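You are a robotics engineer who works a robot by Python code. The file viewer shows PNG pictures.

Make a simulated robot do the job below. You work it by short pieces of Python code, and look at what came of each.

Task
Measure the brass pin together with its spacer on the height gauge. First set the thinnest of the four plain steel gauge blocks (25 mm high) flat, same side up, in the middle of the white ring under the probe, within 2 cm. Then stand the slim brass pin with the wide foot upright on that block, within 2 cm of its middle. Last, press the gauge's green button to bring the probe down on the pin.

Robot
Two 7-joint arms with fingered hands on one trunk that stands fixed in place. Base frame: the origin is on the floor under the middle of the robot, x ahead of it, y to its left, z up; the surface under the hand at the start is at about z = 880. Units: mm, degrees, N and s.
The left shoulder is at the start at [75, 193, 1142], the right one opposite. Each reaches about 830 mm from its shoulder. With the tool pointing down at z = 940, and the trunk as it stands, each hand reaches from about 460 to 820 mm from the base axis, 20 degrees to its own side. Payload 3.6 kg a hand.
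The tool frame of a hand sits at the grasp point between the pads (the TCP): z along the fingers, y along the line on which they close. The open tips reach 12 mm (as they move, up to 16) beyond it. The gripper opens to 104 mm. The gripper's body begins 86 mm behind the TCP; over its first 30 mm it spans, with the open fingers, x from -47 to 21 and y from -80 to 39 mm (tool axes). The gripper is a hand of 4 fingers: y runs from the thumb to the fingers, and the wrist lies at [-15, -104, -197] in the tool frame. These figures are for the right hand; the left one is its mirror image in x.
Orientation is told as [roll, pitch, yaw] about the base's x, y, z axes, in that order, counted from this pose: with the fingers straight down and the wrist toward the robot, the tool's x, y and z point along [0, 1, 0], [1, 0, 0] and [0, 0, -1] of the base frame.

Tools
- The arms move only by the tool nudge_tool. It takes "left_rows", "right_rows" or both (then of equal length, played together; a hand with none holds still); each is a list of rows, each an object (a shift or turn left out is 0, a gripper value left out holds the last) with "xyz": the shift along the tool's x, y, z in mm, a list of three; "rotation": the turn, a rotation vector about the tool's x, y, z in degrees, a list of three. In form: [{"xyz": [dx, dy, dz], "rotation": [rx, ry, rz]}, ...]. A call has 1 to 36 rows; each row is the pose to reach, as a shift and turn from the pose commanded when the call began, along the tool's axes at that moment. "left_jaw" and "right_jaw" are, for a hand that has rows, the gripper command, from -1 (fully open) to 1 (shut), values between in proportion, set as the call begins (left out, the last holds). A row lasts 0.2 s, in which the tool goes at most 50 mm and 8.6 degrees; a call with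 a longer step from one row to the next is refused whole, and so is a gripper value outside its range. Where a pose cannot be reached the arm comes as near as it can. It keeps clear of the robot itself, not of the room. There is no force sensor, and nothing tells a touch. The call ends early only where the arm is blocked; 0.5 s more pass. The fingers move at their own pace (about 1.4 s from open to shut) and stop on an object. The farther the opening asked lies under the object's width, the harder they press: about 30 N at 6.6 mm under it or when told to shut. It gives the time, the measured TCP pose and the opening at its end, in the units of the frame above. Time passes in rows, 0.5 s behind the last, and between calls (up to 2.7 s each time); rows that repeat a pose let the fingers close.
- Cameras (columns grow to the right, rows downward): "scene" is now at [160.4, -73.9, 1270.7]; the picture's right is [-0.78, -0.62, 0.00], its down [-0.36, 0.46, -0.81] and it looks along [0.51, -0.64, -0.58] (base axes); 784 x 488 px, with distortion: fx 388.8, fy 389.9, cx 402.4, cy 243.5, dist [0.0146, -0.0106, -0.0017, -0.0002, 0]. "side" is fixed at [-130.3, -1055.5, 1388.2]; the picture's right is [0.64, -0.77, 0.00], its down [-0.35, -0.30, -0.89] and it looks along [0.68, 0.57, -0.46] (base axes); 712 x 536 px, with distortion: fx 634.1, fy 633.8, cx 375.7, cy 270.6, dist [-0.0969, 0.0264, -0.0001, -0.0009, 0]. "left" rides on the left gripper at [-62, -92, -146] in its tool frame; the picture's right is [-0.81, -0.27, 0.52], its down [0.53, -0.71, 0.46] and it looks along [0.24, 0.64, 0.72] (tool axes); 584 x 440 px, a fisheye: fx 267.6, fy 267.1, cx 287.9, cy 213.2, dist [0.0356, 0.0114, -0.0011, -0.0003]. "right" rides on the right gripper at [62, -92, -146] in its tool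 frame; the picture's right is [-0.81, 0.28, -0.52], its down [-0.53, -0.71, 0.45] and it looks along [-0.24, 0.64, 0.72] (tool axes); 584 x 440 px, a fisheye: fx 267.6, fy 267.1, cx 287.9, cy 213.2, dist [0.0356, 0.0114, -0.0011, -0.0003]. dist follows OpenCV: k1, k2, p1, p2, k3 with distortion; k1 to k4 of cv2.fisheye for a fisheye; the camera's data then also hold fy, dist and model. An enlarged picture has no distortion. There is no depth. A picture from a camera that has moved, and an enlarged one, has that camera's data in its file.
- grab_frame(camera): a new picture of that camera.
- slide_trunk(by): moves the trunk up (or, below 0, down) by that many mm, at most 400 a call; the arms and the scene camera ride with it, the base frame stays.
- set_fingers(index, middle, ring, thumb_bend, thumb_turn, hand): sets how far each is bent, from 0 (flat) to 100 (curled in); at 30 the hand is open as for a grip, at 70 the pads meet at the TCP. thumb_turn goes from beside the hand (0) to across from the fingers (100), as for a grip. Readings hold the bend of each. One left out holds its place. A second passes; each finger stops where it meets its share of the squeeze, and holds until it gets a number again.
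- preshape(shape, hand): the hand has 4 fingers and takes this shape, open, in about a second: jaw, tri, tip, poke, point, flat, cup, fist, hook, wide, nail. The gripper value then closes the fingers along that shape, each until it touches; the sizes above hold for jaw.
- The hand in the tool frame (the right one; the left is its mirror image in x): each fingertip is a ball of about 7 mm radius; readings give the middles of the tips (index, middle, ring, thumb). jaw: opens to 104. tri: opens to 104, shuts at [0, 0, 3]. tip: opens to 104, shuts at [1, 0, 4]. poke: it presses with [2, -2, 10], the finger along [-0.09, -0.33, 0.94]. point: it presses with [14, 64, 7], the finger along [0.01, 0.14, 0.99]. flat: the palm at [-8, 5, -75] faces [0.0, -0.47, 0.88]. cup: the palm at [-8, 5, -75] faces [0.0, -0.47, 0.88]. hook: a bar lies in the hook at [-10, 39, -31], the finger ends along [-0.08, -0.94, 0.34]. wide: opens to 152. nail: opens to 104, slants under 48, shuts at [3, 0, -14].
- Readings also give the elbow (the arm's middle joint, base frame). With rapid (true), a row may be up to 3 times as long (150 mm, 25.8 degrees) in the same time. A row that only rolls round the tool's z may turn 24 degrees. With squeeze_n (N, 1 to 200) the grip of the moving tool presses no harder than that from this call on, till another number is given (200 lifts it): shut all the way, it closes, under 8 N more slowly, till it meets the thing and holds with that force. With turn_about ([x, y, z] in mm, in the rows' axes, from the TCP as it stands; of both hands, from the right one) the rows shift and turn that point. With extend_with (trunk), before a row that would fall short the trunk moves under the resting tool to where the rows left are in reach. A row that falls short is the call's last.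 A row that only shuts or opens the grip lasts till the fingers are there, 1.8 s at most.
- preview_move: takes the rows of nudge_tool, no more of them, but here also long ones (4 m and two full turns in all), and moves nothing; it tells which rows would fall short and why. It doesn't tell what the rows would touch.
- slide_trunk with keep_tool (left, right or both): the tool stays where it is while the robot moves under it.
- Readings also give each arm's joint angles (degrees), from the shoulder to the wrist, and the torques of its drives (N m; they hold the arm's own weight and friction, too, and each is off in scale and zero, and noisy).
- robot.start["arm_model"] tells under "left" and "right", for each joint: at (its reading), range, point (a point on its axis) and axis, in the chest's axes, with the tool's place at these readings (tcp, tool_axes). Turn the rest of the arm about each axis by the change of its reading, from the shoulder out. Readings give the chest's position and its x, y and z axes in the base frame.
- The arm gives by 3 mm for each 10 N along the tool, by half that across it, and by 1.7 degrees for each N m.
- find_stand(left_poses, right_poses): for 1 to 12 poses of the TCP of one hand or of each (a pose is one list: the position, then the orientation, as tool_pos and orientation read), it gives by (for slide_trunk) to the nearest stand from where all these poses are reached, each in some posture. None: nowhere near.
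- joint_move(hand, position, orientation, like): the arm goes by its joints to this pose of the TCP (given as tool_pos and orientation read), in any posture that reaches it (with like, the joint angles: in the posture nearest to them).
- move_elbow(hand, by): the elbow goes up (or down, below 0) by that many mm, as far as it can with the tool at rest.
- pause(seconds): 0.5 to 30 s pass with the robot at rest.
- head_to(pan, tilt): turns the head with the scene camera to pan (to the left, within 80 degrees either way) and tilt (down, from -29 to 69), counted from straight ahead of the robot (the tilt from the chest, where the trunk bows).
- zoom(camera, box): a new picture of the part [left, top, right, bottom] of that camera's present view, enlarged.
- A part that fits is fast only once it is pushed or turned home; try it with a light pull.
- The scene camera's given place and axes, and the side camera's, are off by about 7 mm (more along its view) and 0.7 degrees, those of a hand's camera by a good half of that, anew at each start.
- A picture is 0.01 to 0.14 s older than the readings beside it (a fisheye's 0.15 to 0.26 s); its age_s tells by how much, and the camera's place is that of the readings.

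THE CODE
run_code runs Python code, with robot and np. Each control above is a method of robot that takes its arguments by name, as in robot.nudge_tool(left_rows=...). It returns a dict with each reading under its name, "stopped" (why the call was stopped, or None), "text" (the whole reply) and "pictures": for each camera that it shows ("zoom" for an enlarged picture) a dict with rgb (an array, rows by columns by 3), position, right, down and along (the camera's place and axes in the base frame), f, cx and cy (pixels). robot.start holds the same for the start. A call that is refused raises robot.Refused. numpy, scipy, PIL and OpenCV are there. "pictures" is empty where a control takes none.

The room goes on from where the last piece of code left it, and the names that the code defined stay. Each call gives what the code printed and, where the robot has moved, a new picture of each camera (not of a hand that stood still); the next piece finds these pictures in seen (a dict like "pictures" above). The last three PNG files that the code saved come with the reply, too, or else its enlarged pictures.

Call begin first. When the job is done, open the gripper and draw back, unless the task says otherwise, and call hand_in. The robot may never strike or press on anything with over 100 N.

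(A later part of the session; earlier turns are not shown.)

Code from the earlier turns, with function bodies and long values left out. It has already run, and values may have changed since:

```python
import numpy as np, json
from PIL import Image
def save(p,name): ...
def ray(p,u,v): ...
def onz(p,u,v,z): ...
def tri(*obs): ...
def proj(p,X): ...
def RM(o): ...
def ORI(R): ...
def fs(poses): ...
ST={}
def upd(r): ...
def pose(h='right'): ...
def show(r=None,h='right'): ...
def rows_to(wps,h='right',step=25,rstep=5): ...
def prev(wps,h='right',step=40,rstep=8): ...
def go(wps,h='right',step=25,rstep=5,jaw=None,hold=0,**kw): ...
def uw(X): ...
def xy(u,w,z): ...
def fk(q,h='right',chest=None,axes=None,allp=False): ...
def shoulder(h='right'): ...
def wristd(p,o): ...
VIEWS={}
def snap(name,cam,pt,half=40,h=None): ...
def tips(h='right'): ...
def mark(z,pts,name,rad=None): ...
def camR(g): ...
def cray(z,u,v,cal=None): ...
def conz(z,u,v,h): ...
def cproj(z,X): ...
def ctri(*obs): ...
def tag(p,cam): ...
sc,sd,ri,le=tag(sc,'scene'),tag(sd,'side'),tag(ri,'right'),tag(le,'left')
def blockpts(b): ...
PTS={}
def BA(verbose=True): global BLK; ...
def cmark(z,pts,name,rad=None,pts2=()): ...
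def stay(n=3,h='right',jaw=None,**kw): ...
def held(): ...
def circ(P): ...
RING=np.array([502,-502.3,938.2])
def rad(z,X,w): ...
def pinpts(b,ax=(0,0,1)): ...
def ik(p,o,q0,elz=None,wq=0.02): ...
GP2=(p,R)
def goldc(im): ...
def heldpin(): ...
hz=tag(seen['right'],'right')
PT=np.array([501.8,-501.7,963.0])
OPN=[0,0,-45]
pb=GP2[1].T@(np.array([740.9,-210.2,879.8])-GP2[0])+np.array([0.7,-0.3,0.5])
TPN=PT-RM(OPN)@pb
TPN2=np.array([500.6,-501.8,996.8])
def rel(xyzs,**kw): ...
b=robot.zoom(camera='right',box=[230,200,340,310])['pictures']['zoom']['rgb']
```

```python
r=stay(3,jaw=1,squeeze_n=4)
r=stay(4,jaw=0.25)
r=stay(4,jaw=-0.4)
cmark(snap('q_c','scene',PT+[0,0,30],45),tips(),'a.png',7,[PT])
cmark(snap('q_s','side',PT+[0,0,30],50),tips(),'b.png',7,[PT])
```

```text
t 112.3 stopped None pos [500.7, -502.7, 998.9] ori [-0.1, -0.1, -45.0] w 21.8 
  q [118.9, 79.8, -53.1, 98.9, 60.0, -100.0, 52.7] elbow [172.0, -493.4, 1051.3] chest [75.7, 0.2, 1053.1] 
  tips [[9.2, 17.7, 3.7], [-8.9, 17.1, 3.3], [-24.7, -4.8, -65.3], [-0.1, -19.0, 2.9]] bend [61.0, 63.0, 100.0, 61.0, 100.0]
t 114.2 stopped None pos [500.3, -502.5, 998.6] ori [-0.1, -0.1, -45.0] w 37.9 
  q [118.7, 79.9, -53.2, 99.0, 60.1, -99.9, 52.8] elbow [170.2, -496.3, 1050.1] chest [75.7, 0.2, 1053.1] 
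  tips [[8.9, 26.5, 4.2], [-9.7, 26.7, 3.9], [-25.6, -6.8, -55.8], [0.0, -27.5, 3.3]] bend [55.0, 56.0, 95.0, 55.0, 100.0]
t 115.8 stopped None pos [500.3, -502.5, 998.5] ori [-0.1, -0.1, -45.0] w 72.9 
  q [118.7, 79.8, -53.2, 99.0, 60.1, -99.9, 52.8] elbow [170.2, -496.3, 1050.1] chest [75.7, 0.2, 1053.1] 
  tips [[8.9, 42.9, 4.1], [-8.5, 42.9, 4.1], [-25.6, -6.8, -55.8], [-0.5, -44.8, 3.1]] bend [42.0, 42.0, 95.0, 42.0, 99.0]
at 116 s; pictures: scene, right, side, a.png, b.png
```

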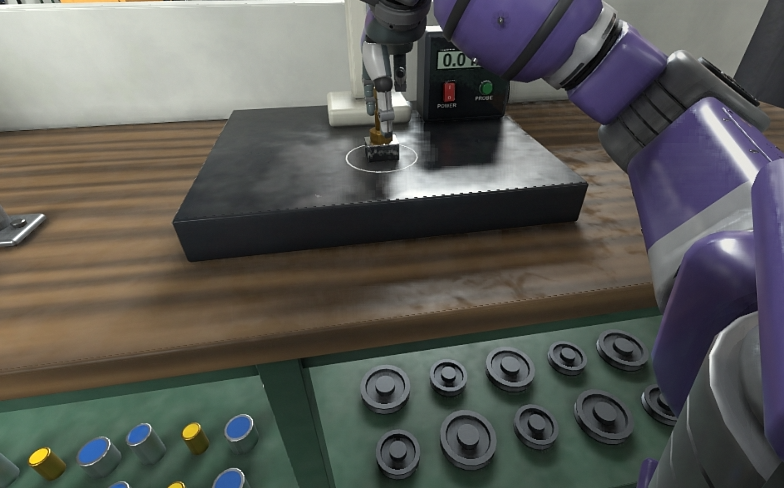

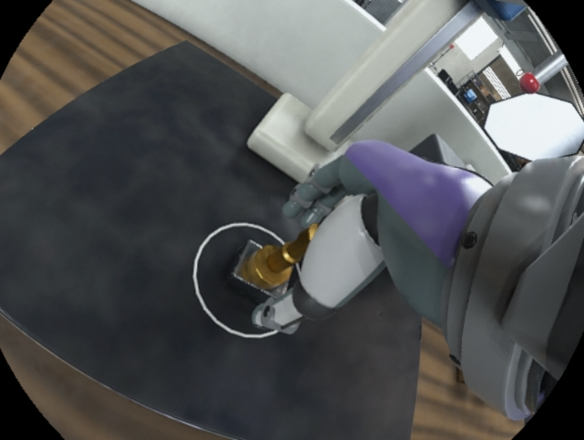

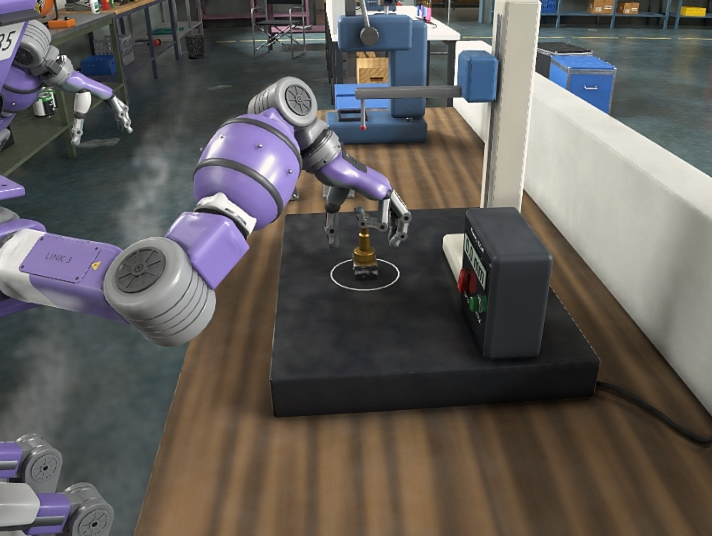

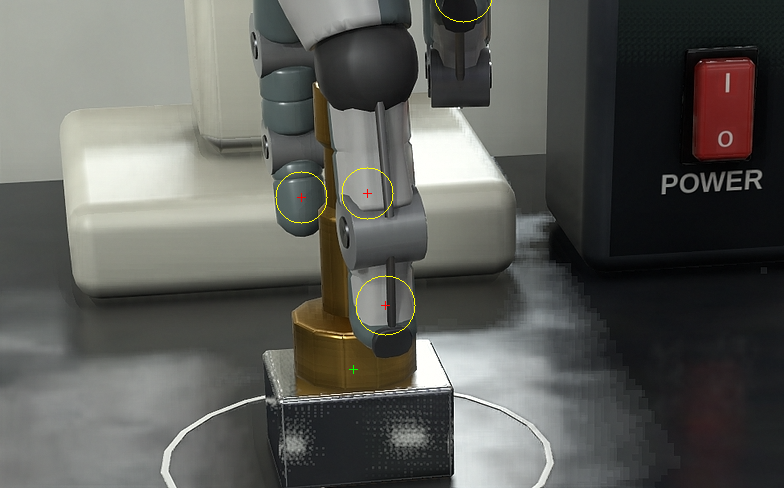

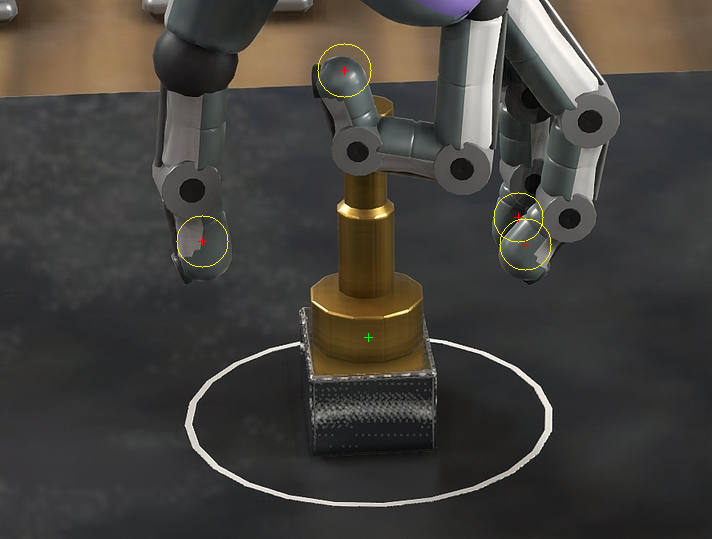

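```python
wp=[(xy(-40,709,1001),OPN),(xy(-85,709,1004),OPN),(xy(-150,670,1020),OPN)]
r=prev(wp)
if 'every row' in r['text']:
    r=go(wp,step=12,hold=1)
    GB=PTS['green']
    snap('g_c','scene',GB+xy(30,0,10),45);snap('g_s','side',GB,40);snap('f_c','scene',PT+[0,0,25],50)
```

```text
every row is in reach
right fingertips at the last pose, as now bent (base frame): [[404.0, -604.0, 1015.0], [391.0, -616.0, 1015.0], [345.0, -592.0, 1075.0], [336.0, -548.0, 1016.0]]
t 119.2 stopped None pos [367.0, -580.6, 1017.9] ori [0.0, 0.0, -45.2] w 72.9 
  q [117.4, 105.4, -50.8, 104.2, 74.5, -92.2, 40.1] elbow [38.1, -500.0, 1069.5] chest [75.6, 0.2, 1053.1] 
  tips [[8.9, 42.9, 4.1], [-8.5, 42.9, 4.1], [-25.6, -6.8, -55.8], [-0.5, -44.8, 3.1]] bend [42.0, 42.0, 95.0, 42.0, 99.0]
at 119 s; pictures: scene, right, side, 269_zoom.png, 271_zoom.png, 273_zoom.png
```

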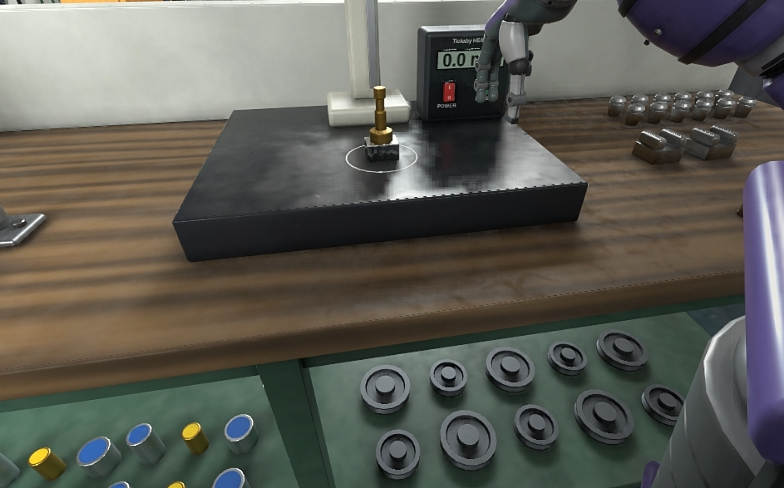

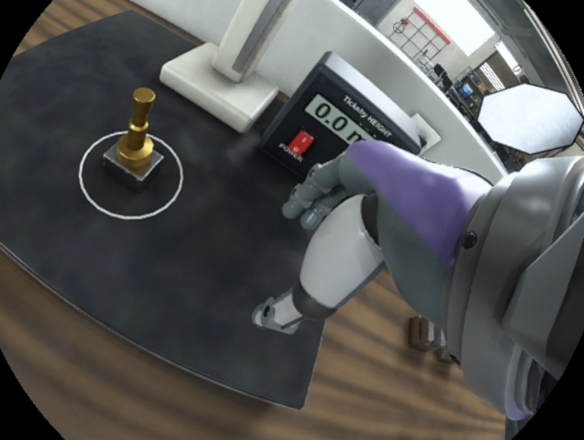

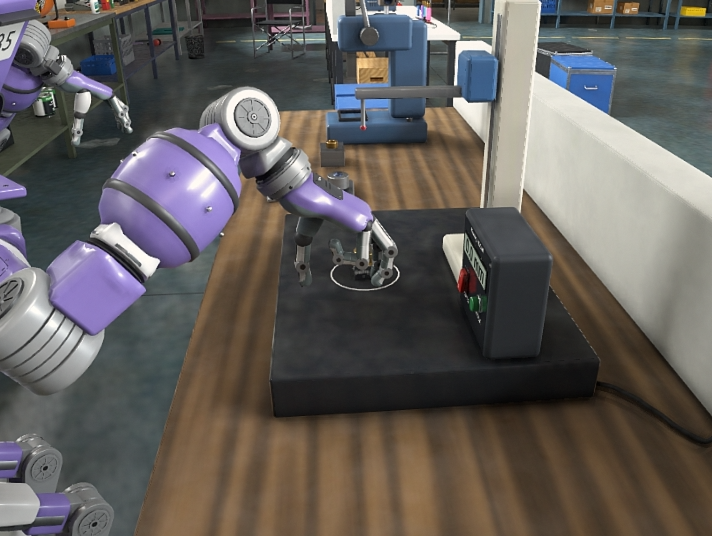

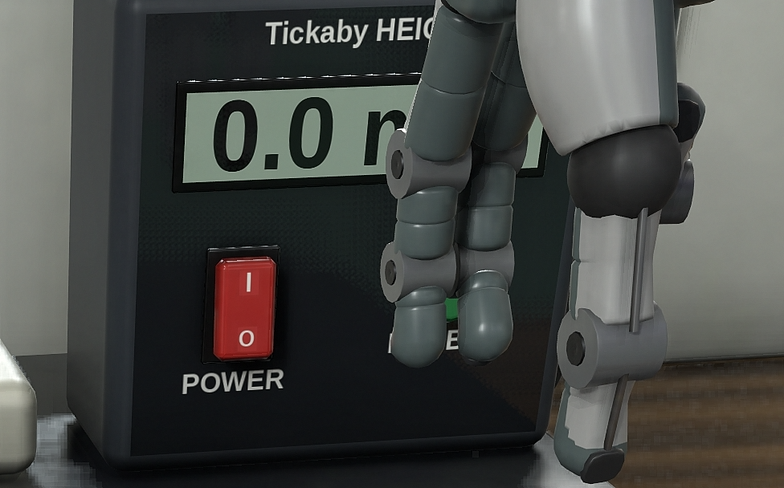

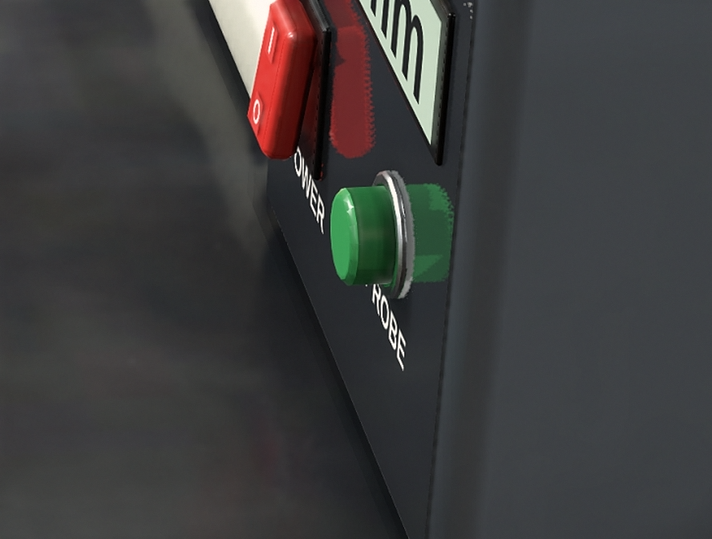

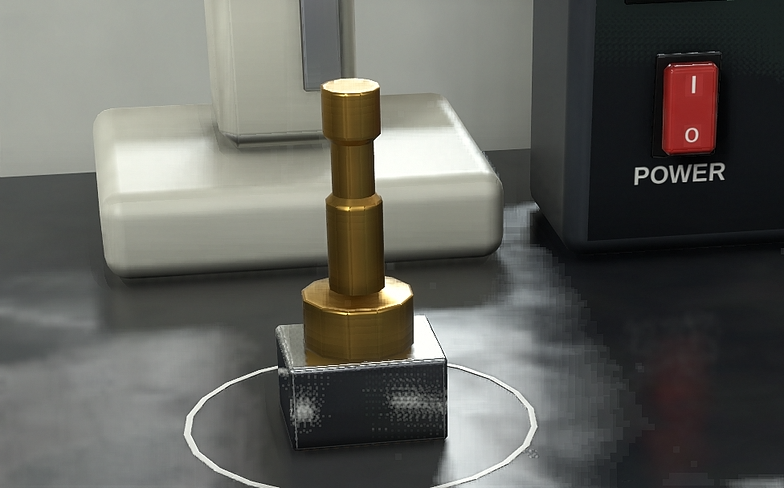

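```python
GBt=ctri((VIEWS['g_s'],343,236),(VIEWS['c1'],57,190)); print(GBt,uw(GBt[0]))
r=upd(robot.preshape(shape='point',hand='right')); show()
OB=[0,-38,-45]
tipT=np.array(ST['right_fingertips'][0]); print(tipT)
GB=GBt[0]
def tcp_for(tip): return np.array(tip)-RM(OB)@tipT
W=np.array([.7071,-.7071,0])
wp=[(xy(-190,660,1025),[0,-20,-45]),(tcp_for(GB-W*50),OB)]
r=prev(wp+[(tcp_for(GB),OB)])
for pt in ([0,-80,-86],[0,-105,-115],[-15,-104,-197],[62,-92,-146],[0,-52,-40]):
    print(pt,uw(tcp_for(GB)+RM(OB)@pt).round())
```

```text
(array([ 447. , -720.8,  994.1]), [0.8, 0.8]) [-193.60398  825.75138  994.1    ]
t 120.8 stopped None pos [366.8, -580.9, 1018.0] ori [-0.1, 0.0, -45.2] w 0.2 
  q [117.4, 105.4, -50.8, 104.1, 74.5, -92.3, 40.1] elbow [38.1, -500.0, 1069.5] chest [75.7, 0.2, 1053.1] 
  tips [[13.4, 66.7, -1.6], [-8.6, -6.7, -54.9], [-25.7, -10.6, -56.4], [19.5, 32.3, -28.0]] bend [25.0, 98.0, 96.0, 99.0, 61.0]
[13.4 66.7 -1.6]
every row is in reach
right fingertips at the last pose, as now bent (base frame): [[448.0, -719.0, 995.0], [367.0, -671.0, 992.0], [353.0, -679.0, 991.0], [421.0, -686.0, 994.0]]
[0, -80, -86] [-207.  658.  970.]
[0, -105, -115] [-207.  621.  978.]
[-15, -104, -197] [-222.  571. 1043.]
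[62, -92, -146] [-145.  612. 1010.]
[0, -52, -40] [-207.  709.  951.]
at 121 s; pictures: scene, right, side
```

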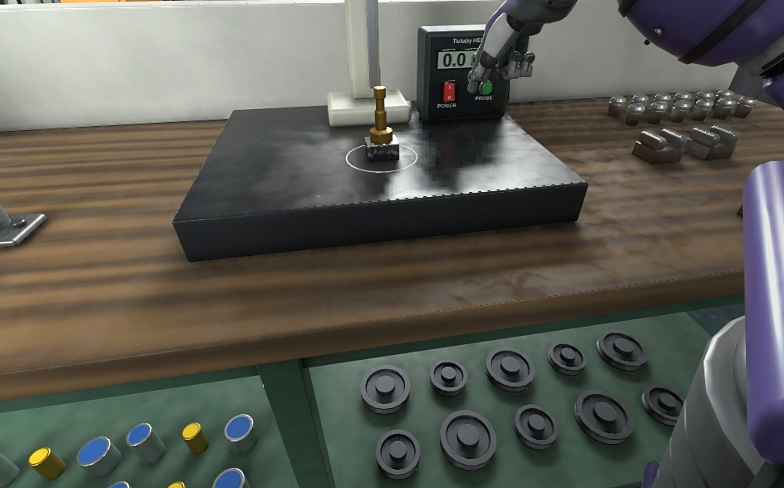

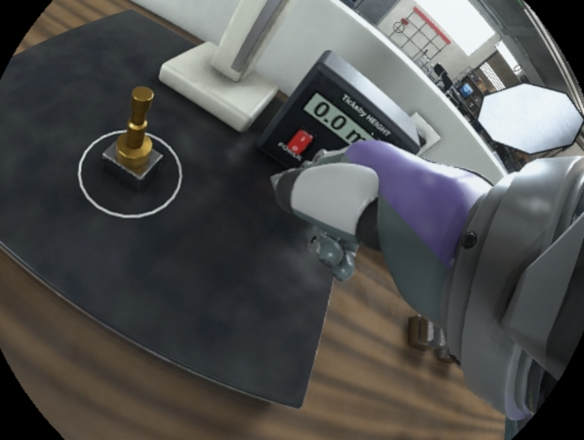

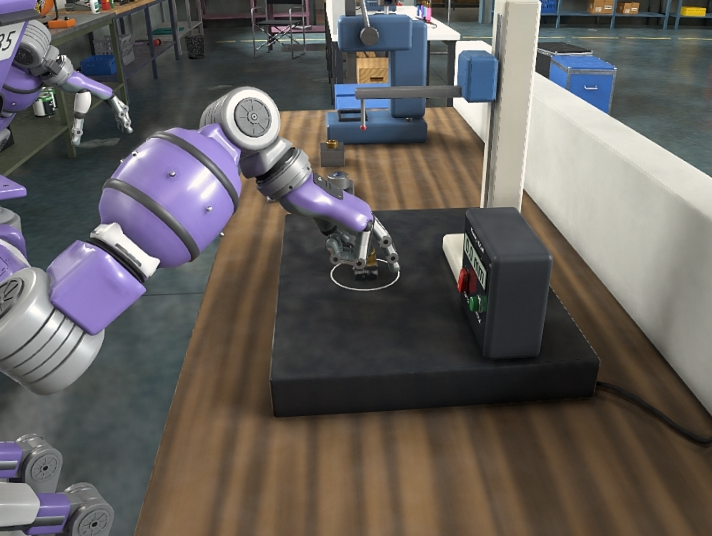

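```python
r=go([(xy(-190,660,1025),[0,-20,-45]),(tcp_for(GB-W*55)+[0,0,10],OB),(tcp_for(GB-W*35),OB)],step=12,rstep=3,hold=1)
print(uw(tips()[0]),uw(GB))
cmark(snap('g2_c','scene',GB-W*15,35),tips()[:1],'a.png',7,[GB,GB-W*35])
cmark(snap('g2_s','side',GB-W*25,45),tips()[:1],'b.png',7,[GB,GB-W*35])
cmark(snap('g2_h','right',GB-W*15,50),tips()[:1],'c.png',7,[GB,GB-W*35])
```

```text
t 124.8 stopped None pos [378.0, -668.0, 953.2] ori [0.1, -38.0, -44.9] w 0.2 
  q [136.2, 124.3, -94.6, 116.6, 27.2, -42.6, 62.4] elbow [-60.5, -468.6, 1013.2] chest [74.3, 0.2, 1056.8] 
  tips [[14.2, 62.7, 0.5], [-9.7, -7.4, -57.3], [-24.4, -9.1, -62.6], [18.6, 31.0, -27.3]] bend [28.0, 100.0, 100.0, 98.0, 87.0]
[-190.77156331  789.30210893  991.42749952] [-193.60398  825.75138  994.1    ]
at 125 s; pictures: scene, right, side, a.png, b.png, c.png
```

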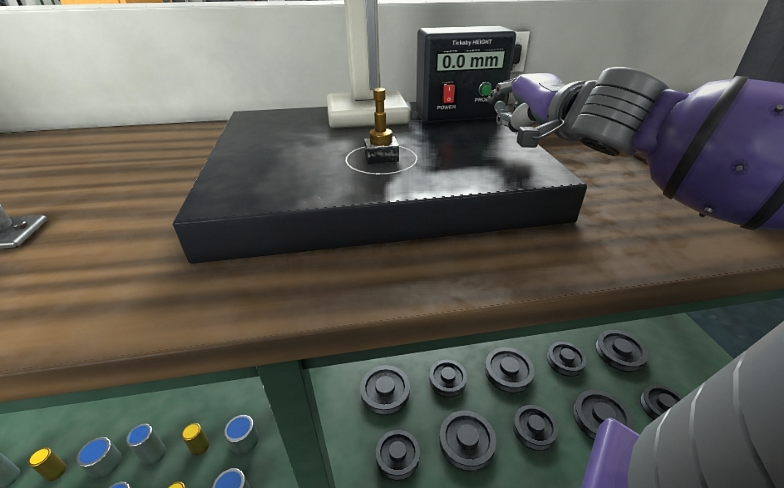

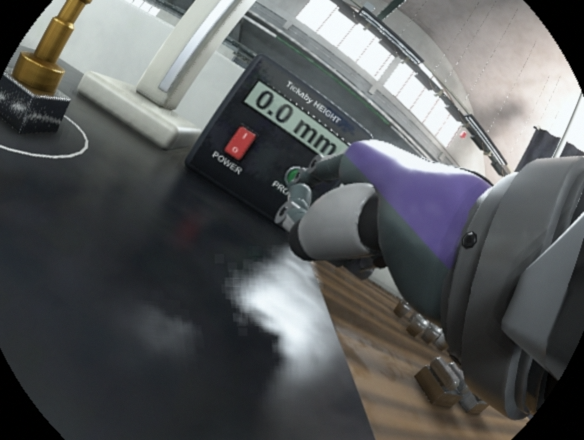

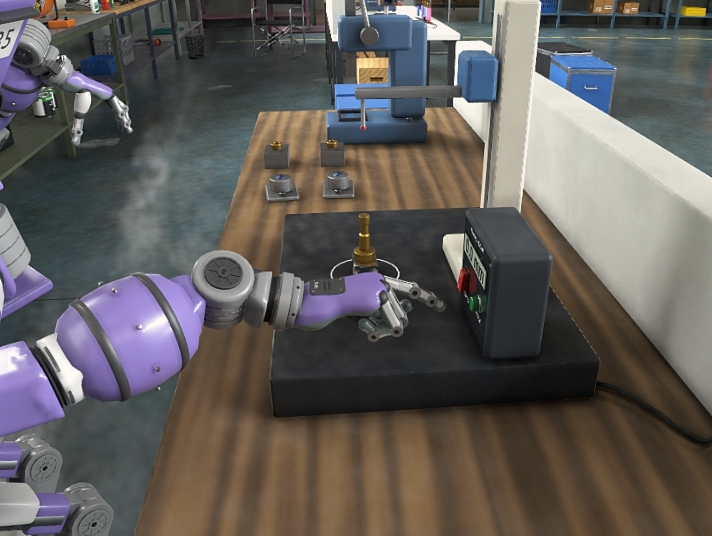

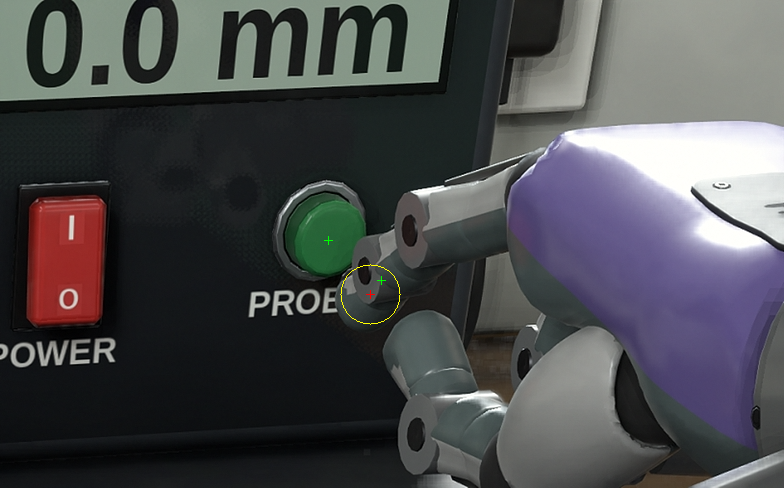

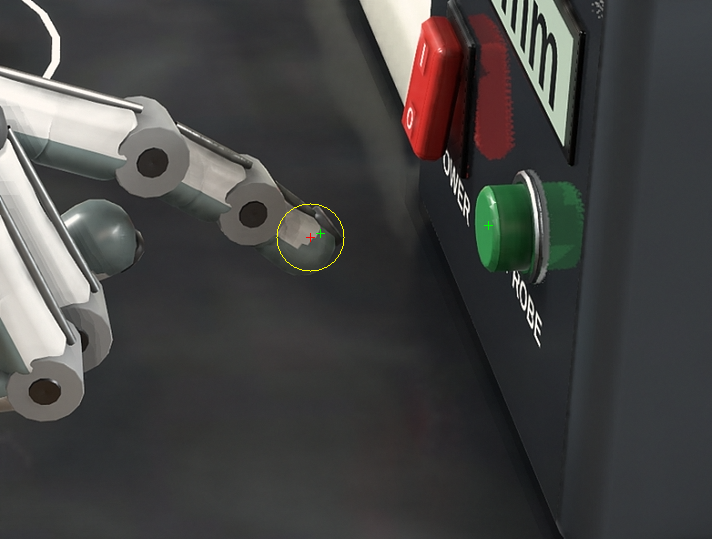

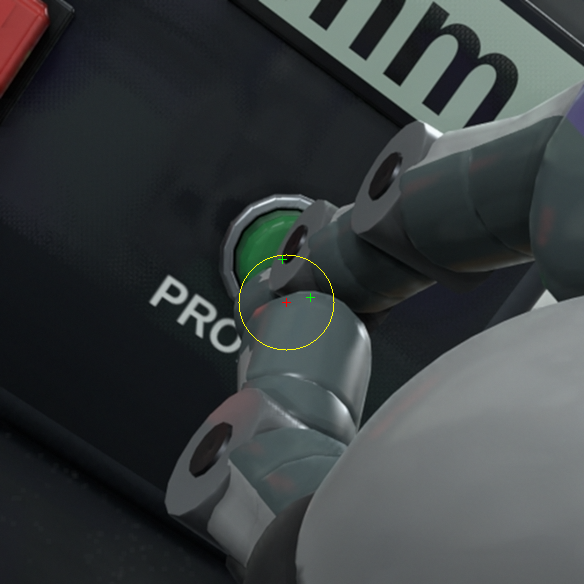

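```python
def tip_to(X,**kw):
    p,R=pose(); d=np.array(X)-tips()[0]; return go([(p+d,R)],**kw)
r=tip_to(GB-W*22+[0,0,1],step=5,hold=1)
r=tip_to(GB-W*12.5+[0,0,1],step=4,hold=1)
print(uw(tips()[0]),uw(GB),ST['right_joint torques'])
cmark(snap('g3_c','scene',GB-W*10,35),tips()[:1],'a.png',7,[GB])
cmark(snap('g3_s','side',GB-W*15,45),tips()[:1],'b.png',7,[GB])
```

```text
t 125.9 stopped None pos [385.6, -680.5, 956.2] ori [0.1, -37.8, -44.8] w 0.2 
  q [135.9, 122.3, -93.2, 113.0, 29.6, -41.6, 60.3] elbow [-46.5, -472.4, 1013.4] chest [76.9, 0.4, 1052.0] 
  tips [[14.2, 62.7, 0.5], [-9.7, -7.4, -57.3], [-24.4, -9.1, -62.6], [18.6, 31.0, -27.3]] bend [28.0, 100.0, 100.0, 98.0, 87.0]
t 126.8 stopped None pos [392.6, -685.4, 956.4] ori [0.1, -37.8, -44.8] w 0.2 
  q [135.7, 120.7, -93.2, 111.0, 29.7, -41.1, 60.3] elbow [-38.4, -476.6, 1016.4] chest [76.9, 0.4, 1052.0] 
  tips [[14.2, 62.7, 0.5], [-9.7, -7.4, -57.3], [-24.4, -9.1, -62.6], [18.6, 31.0, -27.3]] bend [28.0, 100.0, 100.0, 98.0, 87.0]
[-192.66430027  812.037431    994.45377829] [-193.60398  825.75138  994.1    ] [0.88, -2.39, 5.38, 0.42, -0.55, 0.27, 0.17]
at 127 s; pictures: scene, right, side, a.png, b.png
```

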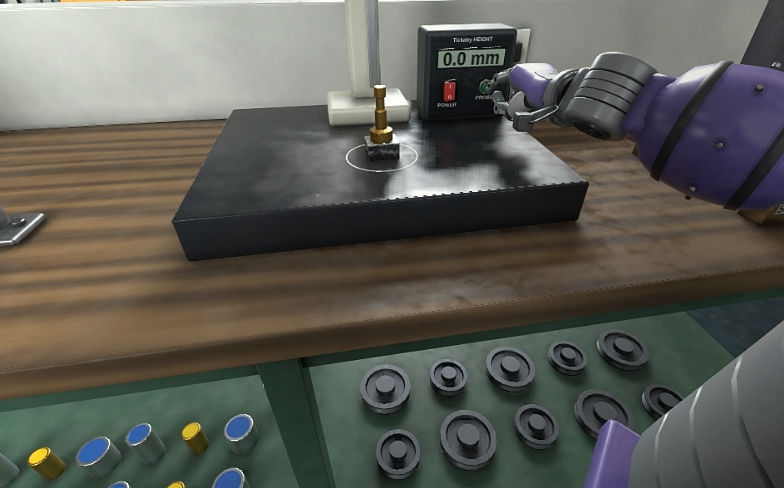

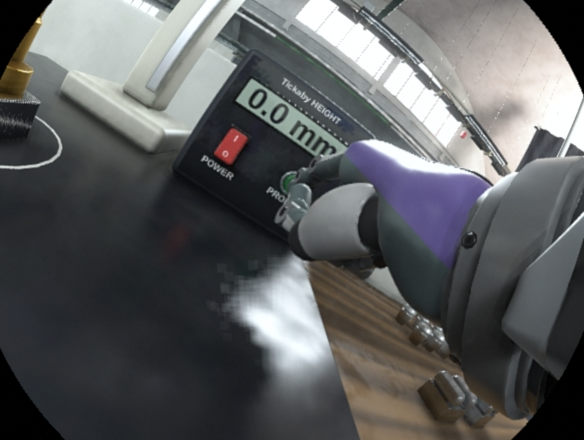

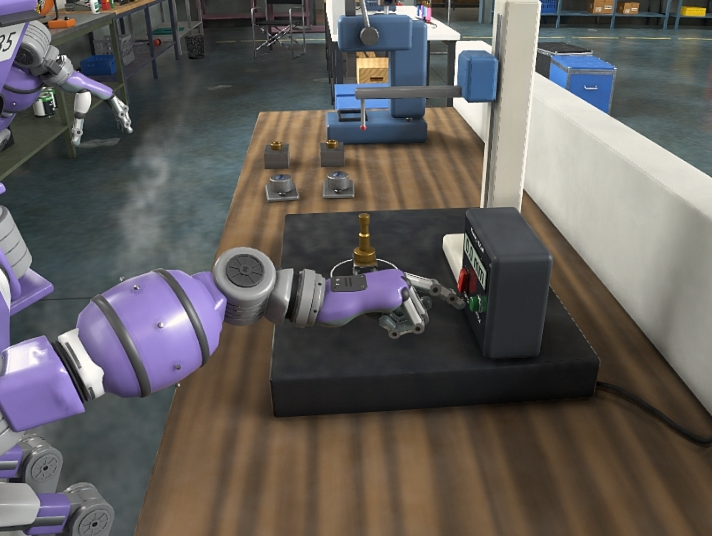

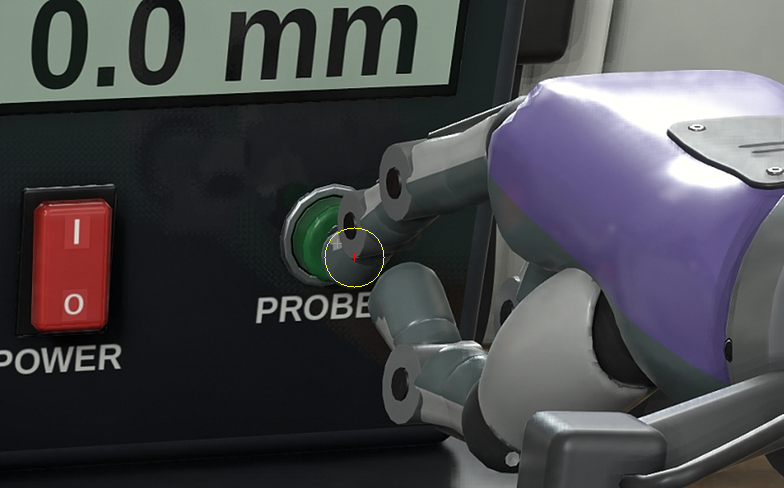

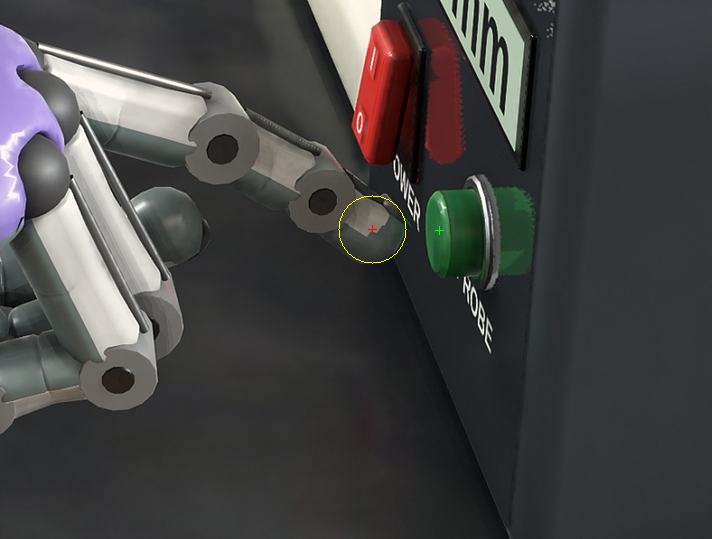

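```python
p,R=pose(); dW=R.T@W
r=rel([dW*s for s in (2,4,6,7.5,9,10,11,11)])
print(uw(tips()[0]),uw(GB))
cmark(snap('g4_c','scene',GB-W*10+[0,0,20],45),tips()[:1],'a.png',7,[GB])
cmark(snap('g4_s','side',GB-W*15,45),tips()[:1],'b.png',7,[GB])
```

```text
t 128.5 stopped None pos [398.7, -694.2, 957.2] ori [0.0, -38.1, -44.8] w 95.9 
  q [135.5, 119.1, -93.4, 108.5, 29.6, -40.0, 60.2] elbow [-32.2, -478.9, 1018.4] chest [76.6, 0.7, 1052.0] 
  tips [[14.4, 61.1, -0.8], [-9.7, -7.4, -57.3], [-24.4, -9.1, -62.6], [18.6, 31.0, -27.3]] bend [30.0, 100.0, 100.0, 98.0, 87.0]
[1.65, -2.08, 5.26, -0.48, -0.6, 0.26, 0.2]
[-194.38216395  820.32667995  995.53043999] [-193.60398  825.75138  994.1    ]
at 130 s; pictures: scene, right, side, a.png, b.png
```

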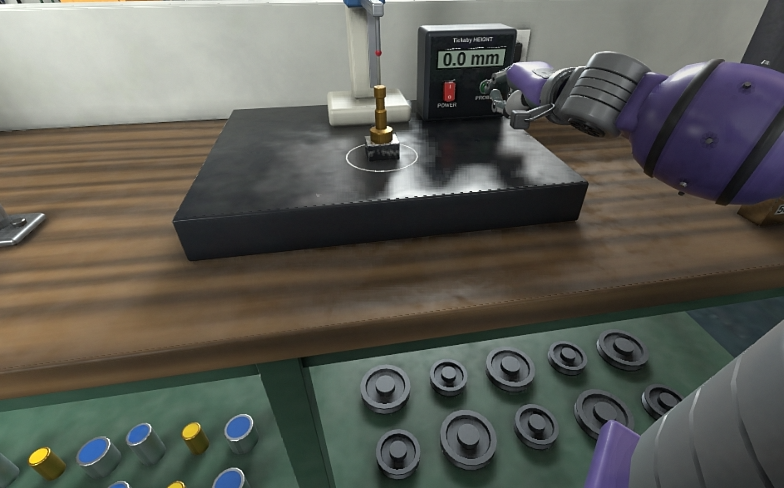

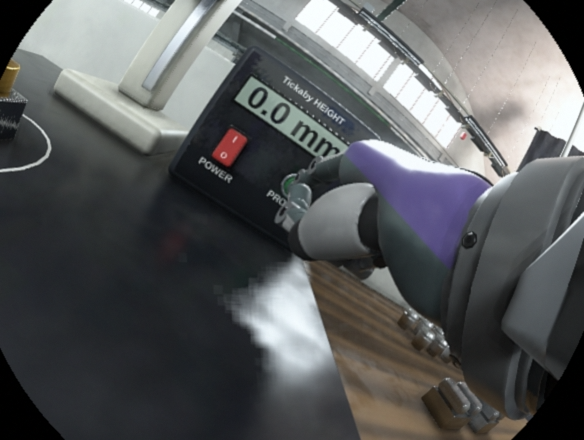

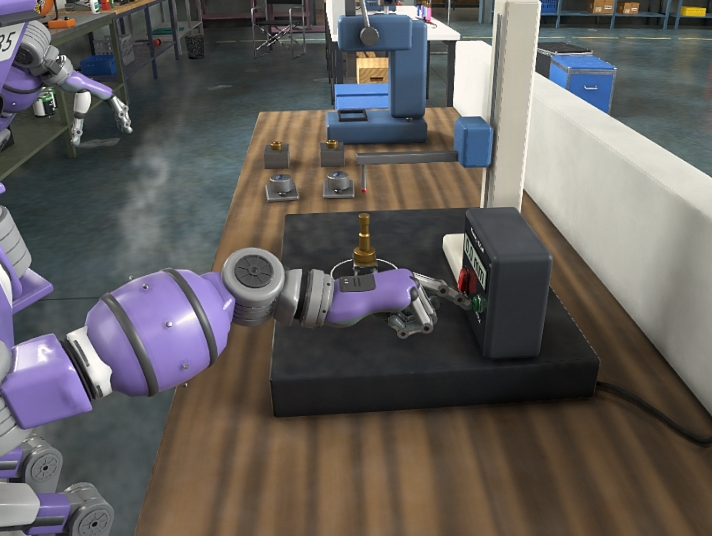

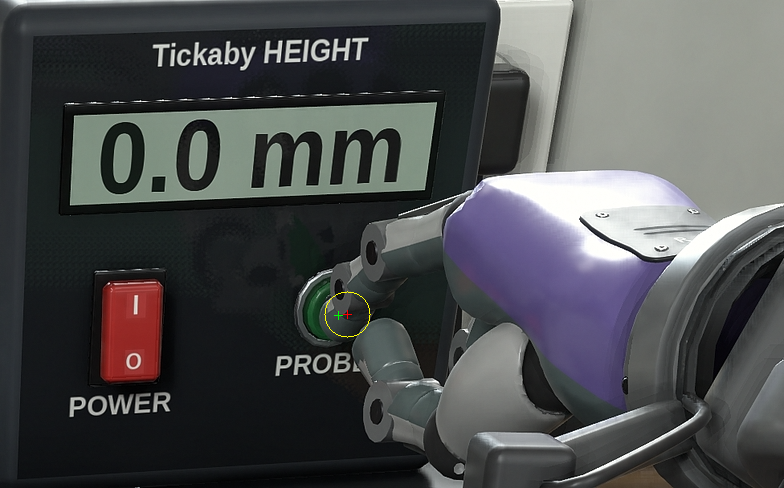

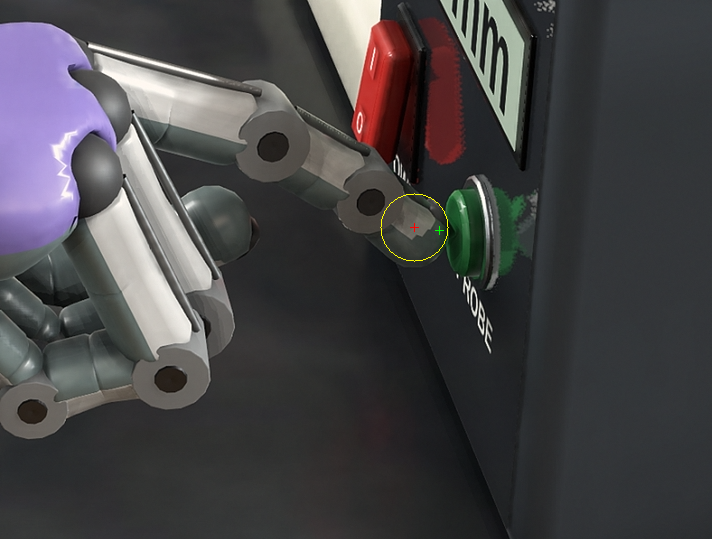

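```python
r=rel([dW*s for s in (-5,-12,-25,-40,-55,-70)])
p,R=pose()
r=go([(p-W*30+[0,0,70],R)],step=15)
r=upd(robot.pause(seconds=3))
snap('e_c','scene',PT+xy(-90,60,50),75);snap('e_s','side',PT+[0,0,45],70)
```

```text
t 132.6 stopped None pos [349.6, -644.5, 955.7] ori [0.1, -38.0, -44.9] w 95.9 
  q [136.1, 130.4, -92.7, 123.8, 28.7, -44.3, 61.2] elbow [-86.7, -449.4, 1008.4] chest [74.5, 0.5, 1053.3] 
  tips [[13.4, 62.6, 0.2], [-9.7, -7.4, -57.3], [-24.4, -9.1, -62.6], [18.6, 31.0, -27.3]] bend [29.0, 100.0, 100.0, 98.0, 87.0]
[-2.25, -2.62, 5.36, 0.34, -0.44, 0.39, 0.04]
t 134.4 stopped None pos [328.5, -622.3, 1026.2] ori [0.1, -37.8, -44.9] w 95.9 
  q [132.2, 132.5, -77.3, 127.9, 43.5, -51.4, 53.4] elbow [-97.3, -441.5, 1029.1] chest [75.4, 0.4, 1058.2] 
  tips [[13.4, 62.6, 0.2], [-9.7, -7.4, -57.3], [-24.4, -9.1, -62.6], [18.6, 31.0, -27.3]] bend [29.0, 100.0, 100.0, 98.0, 87.0]
at 138 s; pictures: scene, right, side, 303_zoom.png, 305_zoom.png
```

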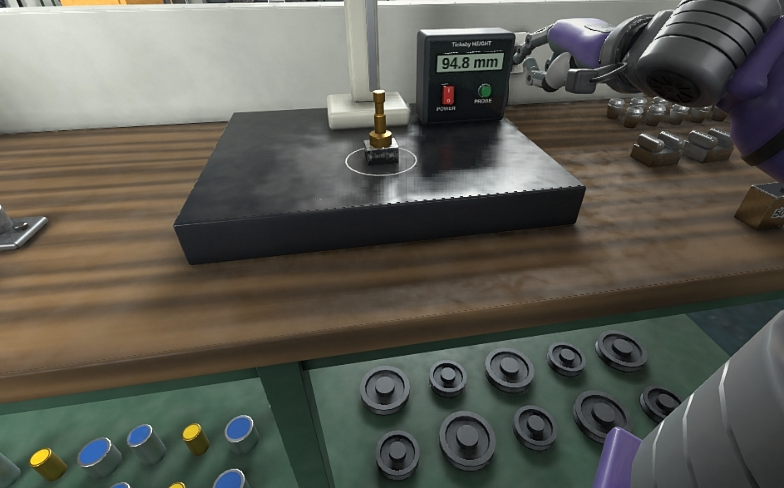

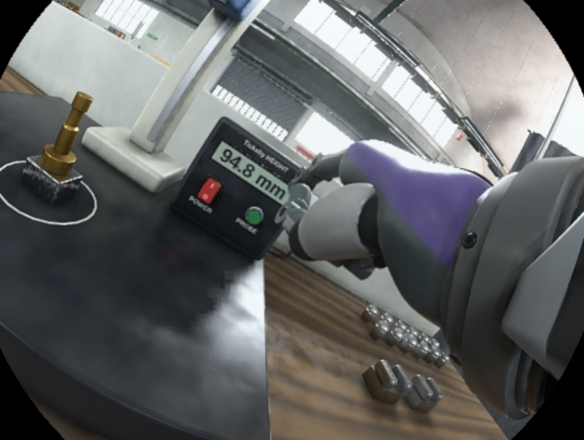

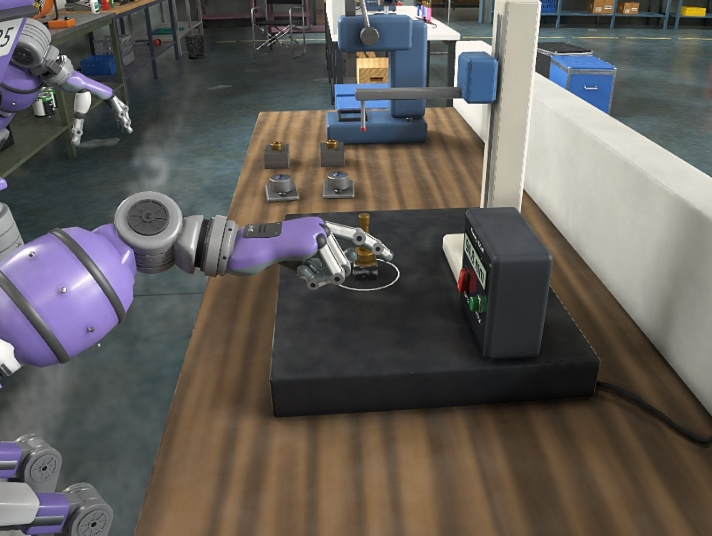

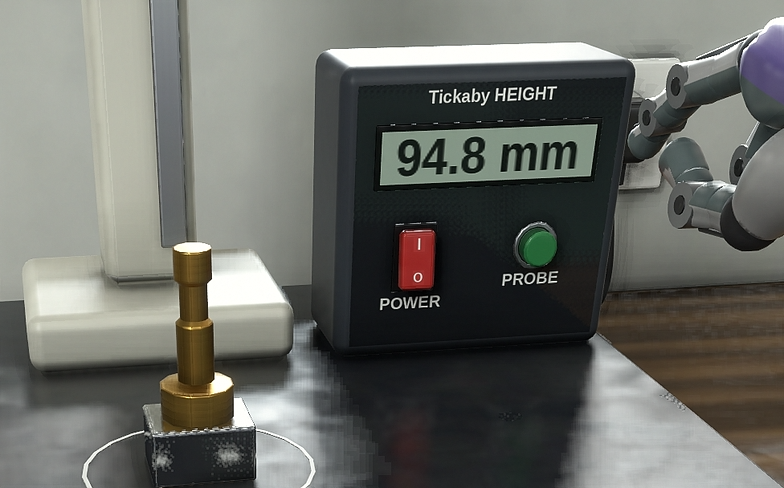

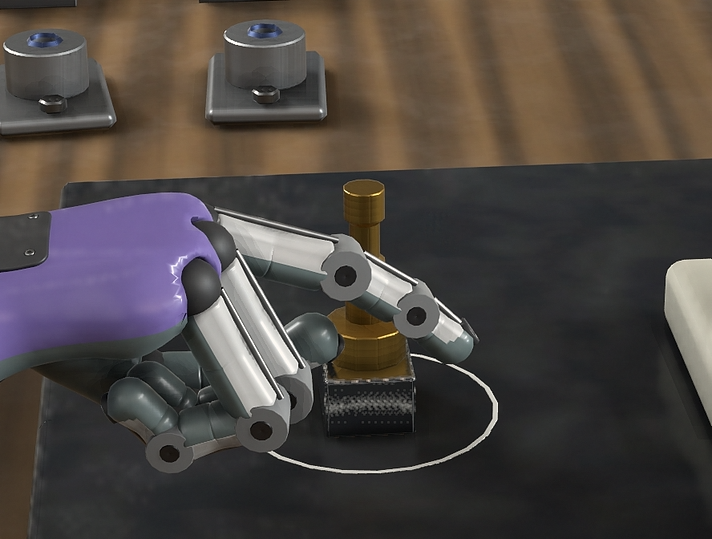

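```python
wp=[(xy(-210,640,1085),[0,-15,-45])]
r=prev(wp)
if 'every row' in r['text']: r=go(wp,step=15,rstep=4)
r=upd(robot.preshape(shape='jaw',hand='right'))
r=stay(4,jaw=-1,squeeze_n=200)
r=upd(robot.pause(seconds=2))
fc=snap('z_c','scene',PT+[0,0,25],50);fs_=snap('z_s','side',PT+[0,0,25],55);fh=snap('z_h','right',PT+[0,0,25],55)
```

```text
every row is in reach
right fingertips at the last pose, as now bent (base frame): [[358.0, -635.0, 1102.0], [283.0, -593.0, 1139.0], [270.0, -602.0, 1144.0], [334.0, -606.0, 1120.0]]
t 139.1 stopped None pos [304.1, -600.7, 1084.2] ori [0.0, -14.7, -45.4] w 95.9 
  q [115.1, 122.7, -45.0, 112.1, 78.4, -79.6, 36.4] elbow [-52.4, -465.0, 1095.6] chest [75.5, 0.4, 1058.2] 
  tips [[13.4, 62.6, 0.2], [-9.7, -7.4, -57.3], [-24.4, -9.1, -62.6], [18.6, 31.0, -27.3]] bend [29.0, 100.0, 100.0, 98.0, 87.0]
t 141.1 stopped None pos [304.1, -600.9, 1084.0] ori [-0.1, -14.9, -45.1] w 101.7 
  q [115.1, 122.8, -45.1, 112.2, 78.3, -79.4, 36.4] elbow [-52.4, -465.0, 1095.6] chest [75.4, 0.4, 1058.2] 
  tips [[5.9, 59.2, 2.7], [-11.2, 58.8, 4.2], [-26.4, 58.8, -0.7], [-0.7, -59.6, 2.1]] bend [31.0, 30.0, 30.0, 30.0, 97.0]
at 143 s; pictures: scene, right, side, 313_zoom.png, 315_zoom.png, 317_zoom.png
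```

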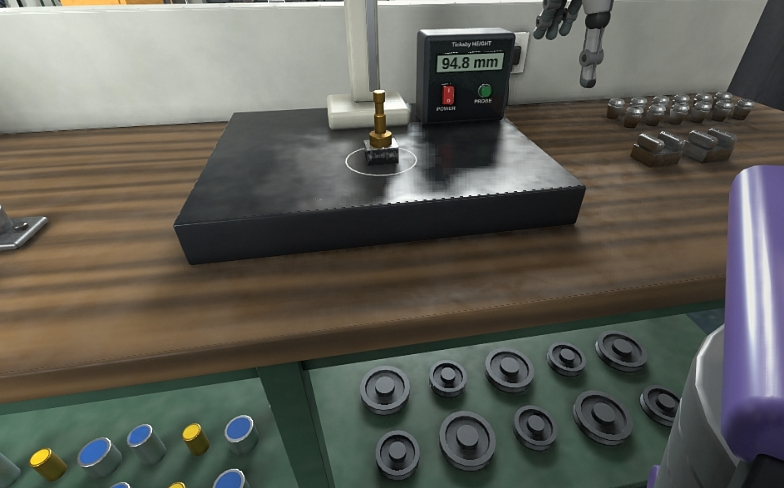

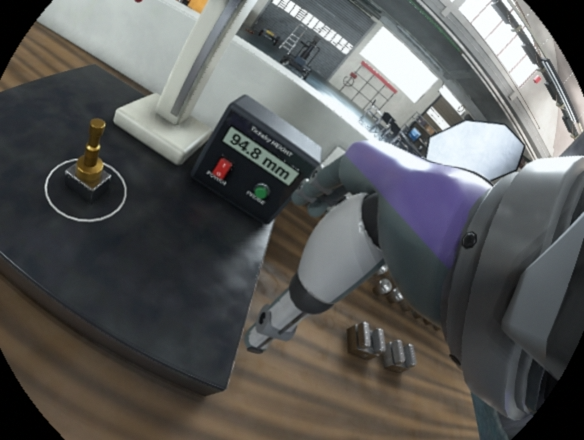

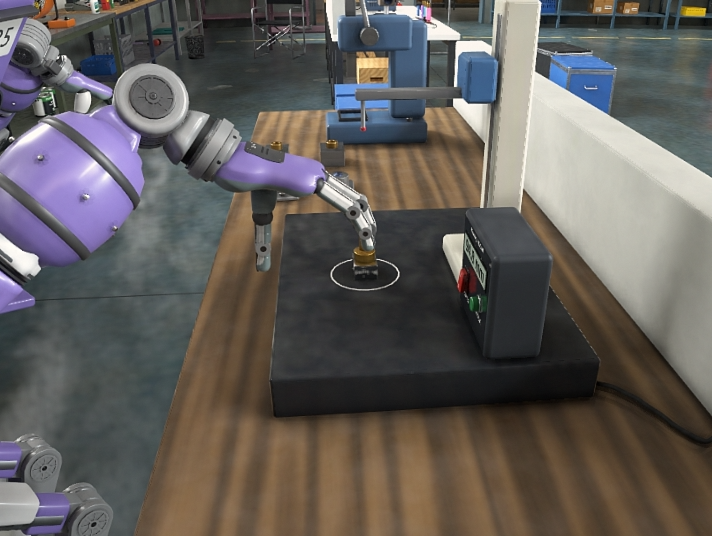

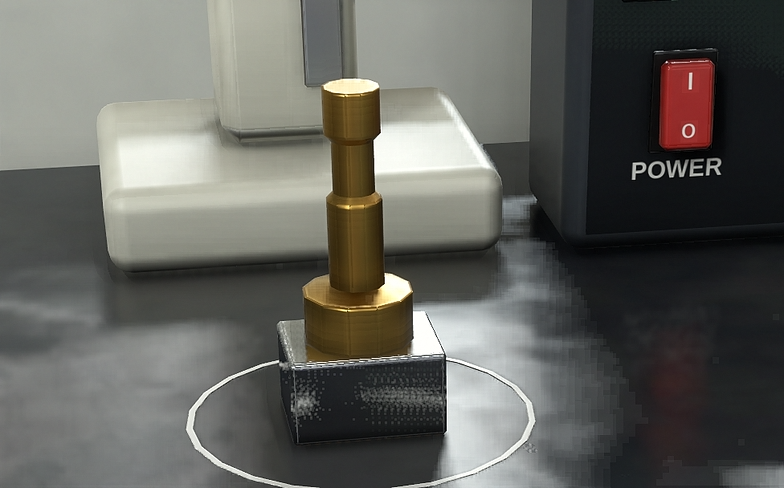

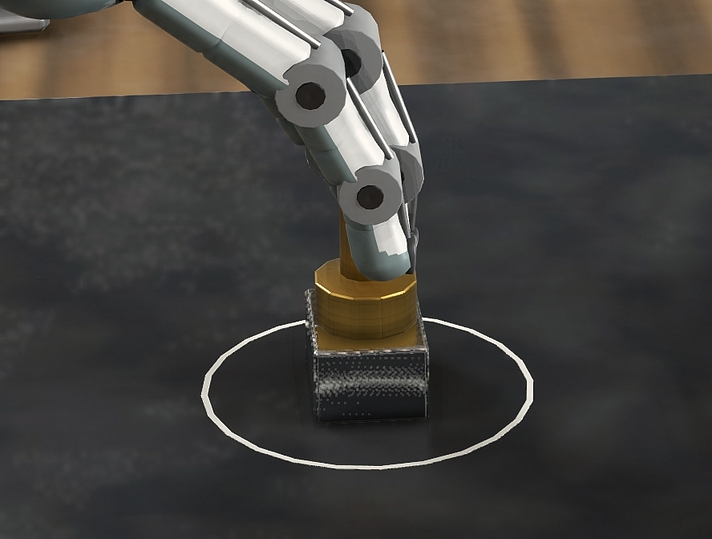

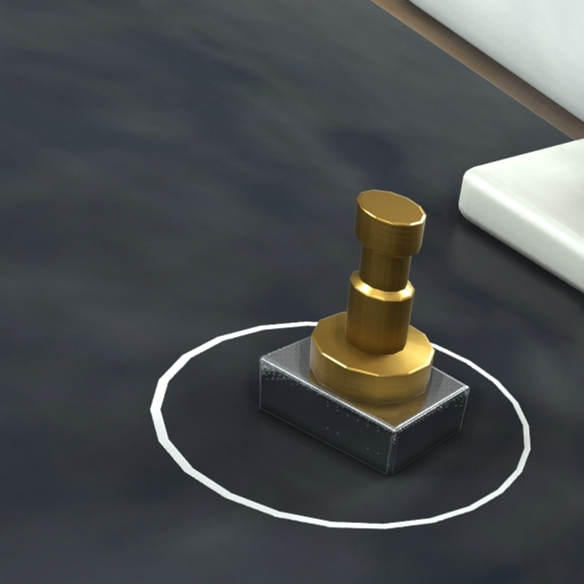

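```python
pt=ctri((fc,350,86),(VIEWS['e_s'],364,187),(fh,392,208)); print('pin top',pt,'height over plate',pt[0][2]-RING[2])
c1_=ctri((fc,292,363),(fs_,305,290),(fh,259,359))[0]; c2_=ctri((fc,427,312),(fs_,428,348),(fh,469,388))[0]
bm=(c1_+c2_)/2; print('block middle',bm,'off ring',np.linalg.norm(bm[:2]-RING[:2]).round(1),'pin off block',np.linalg.norm(pt[0][:2]-bm[:2]).round(1))
```

```text
pin top (array([ 501.4, -501.8, 1033. ]), [0.4, 0.2, 0.3]) height over plate 94.79999999999995
block middle [ 500.35 -502.05  963.05] off ring 1.7 pin off block 1.1
at 143 s; pictures: none, as the robot has not moved
```

Request:
hand_in()

```text
Handed in.
```

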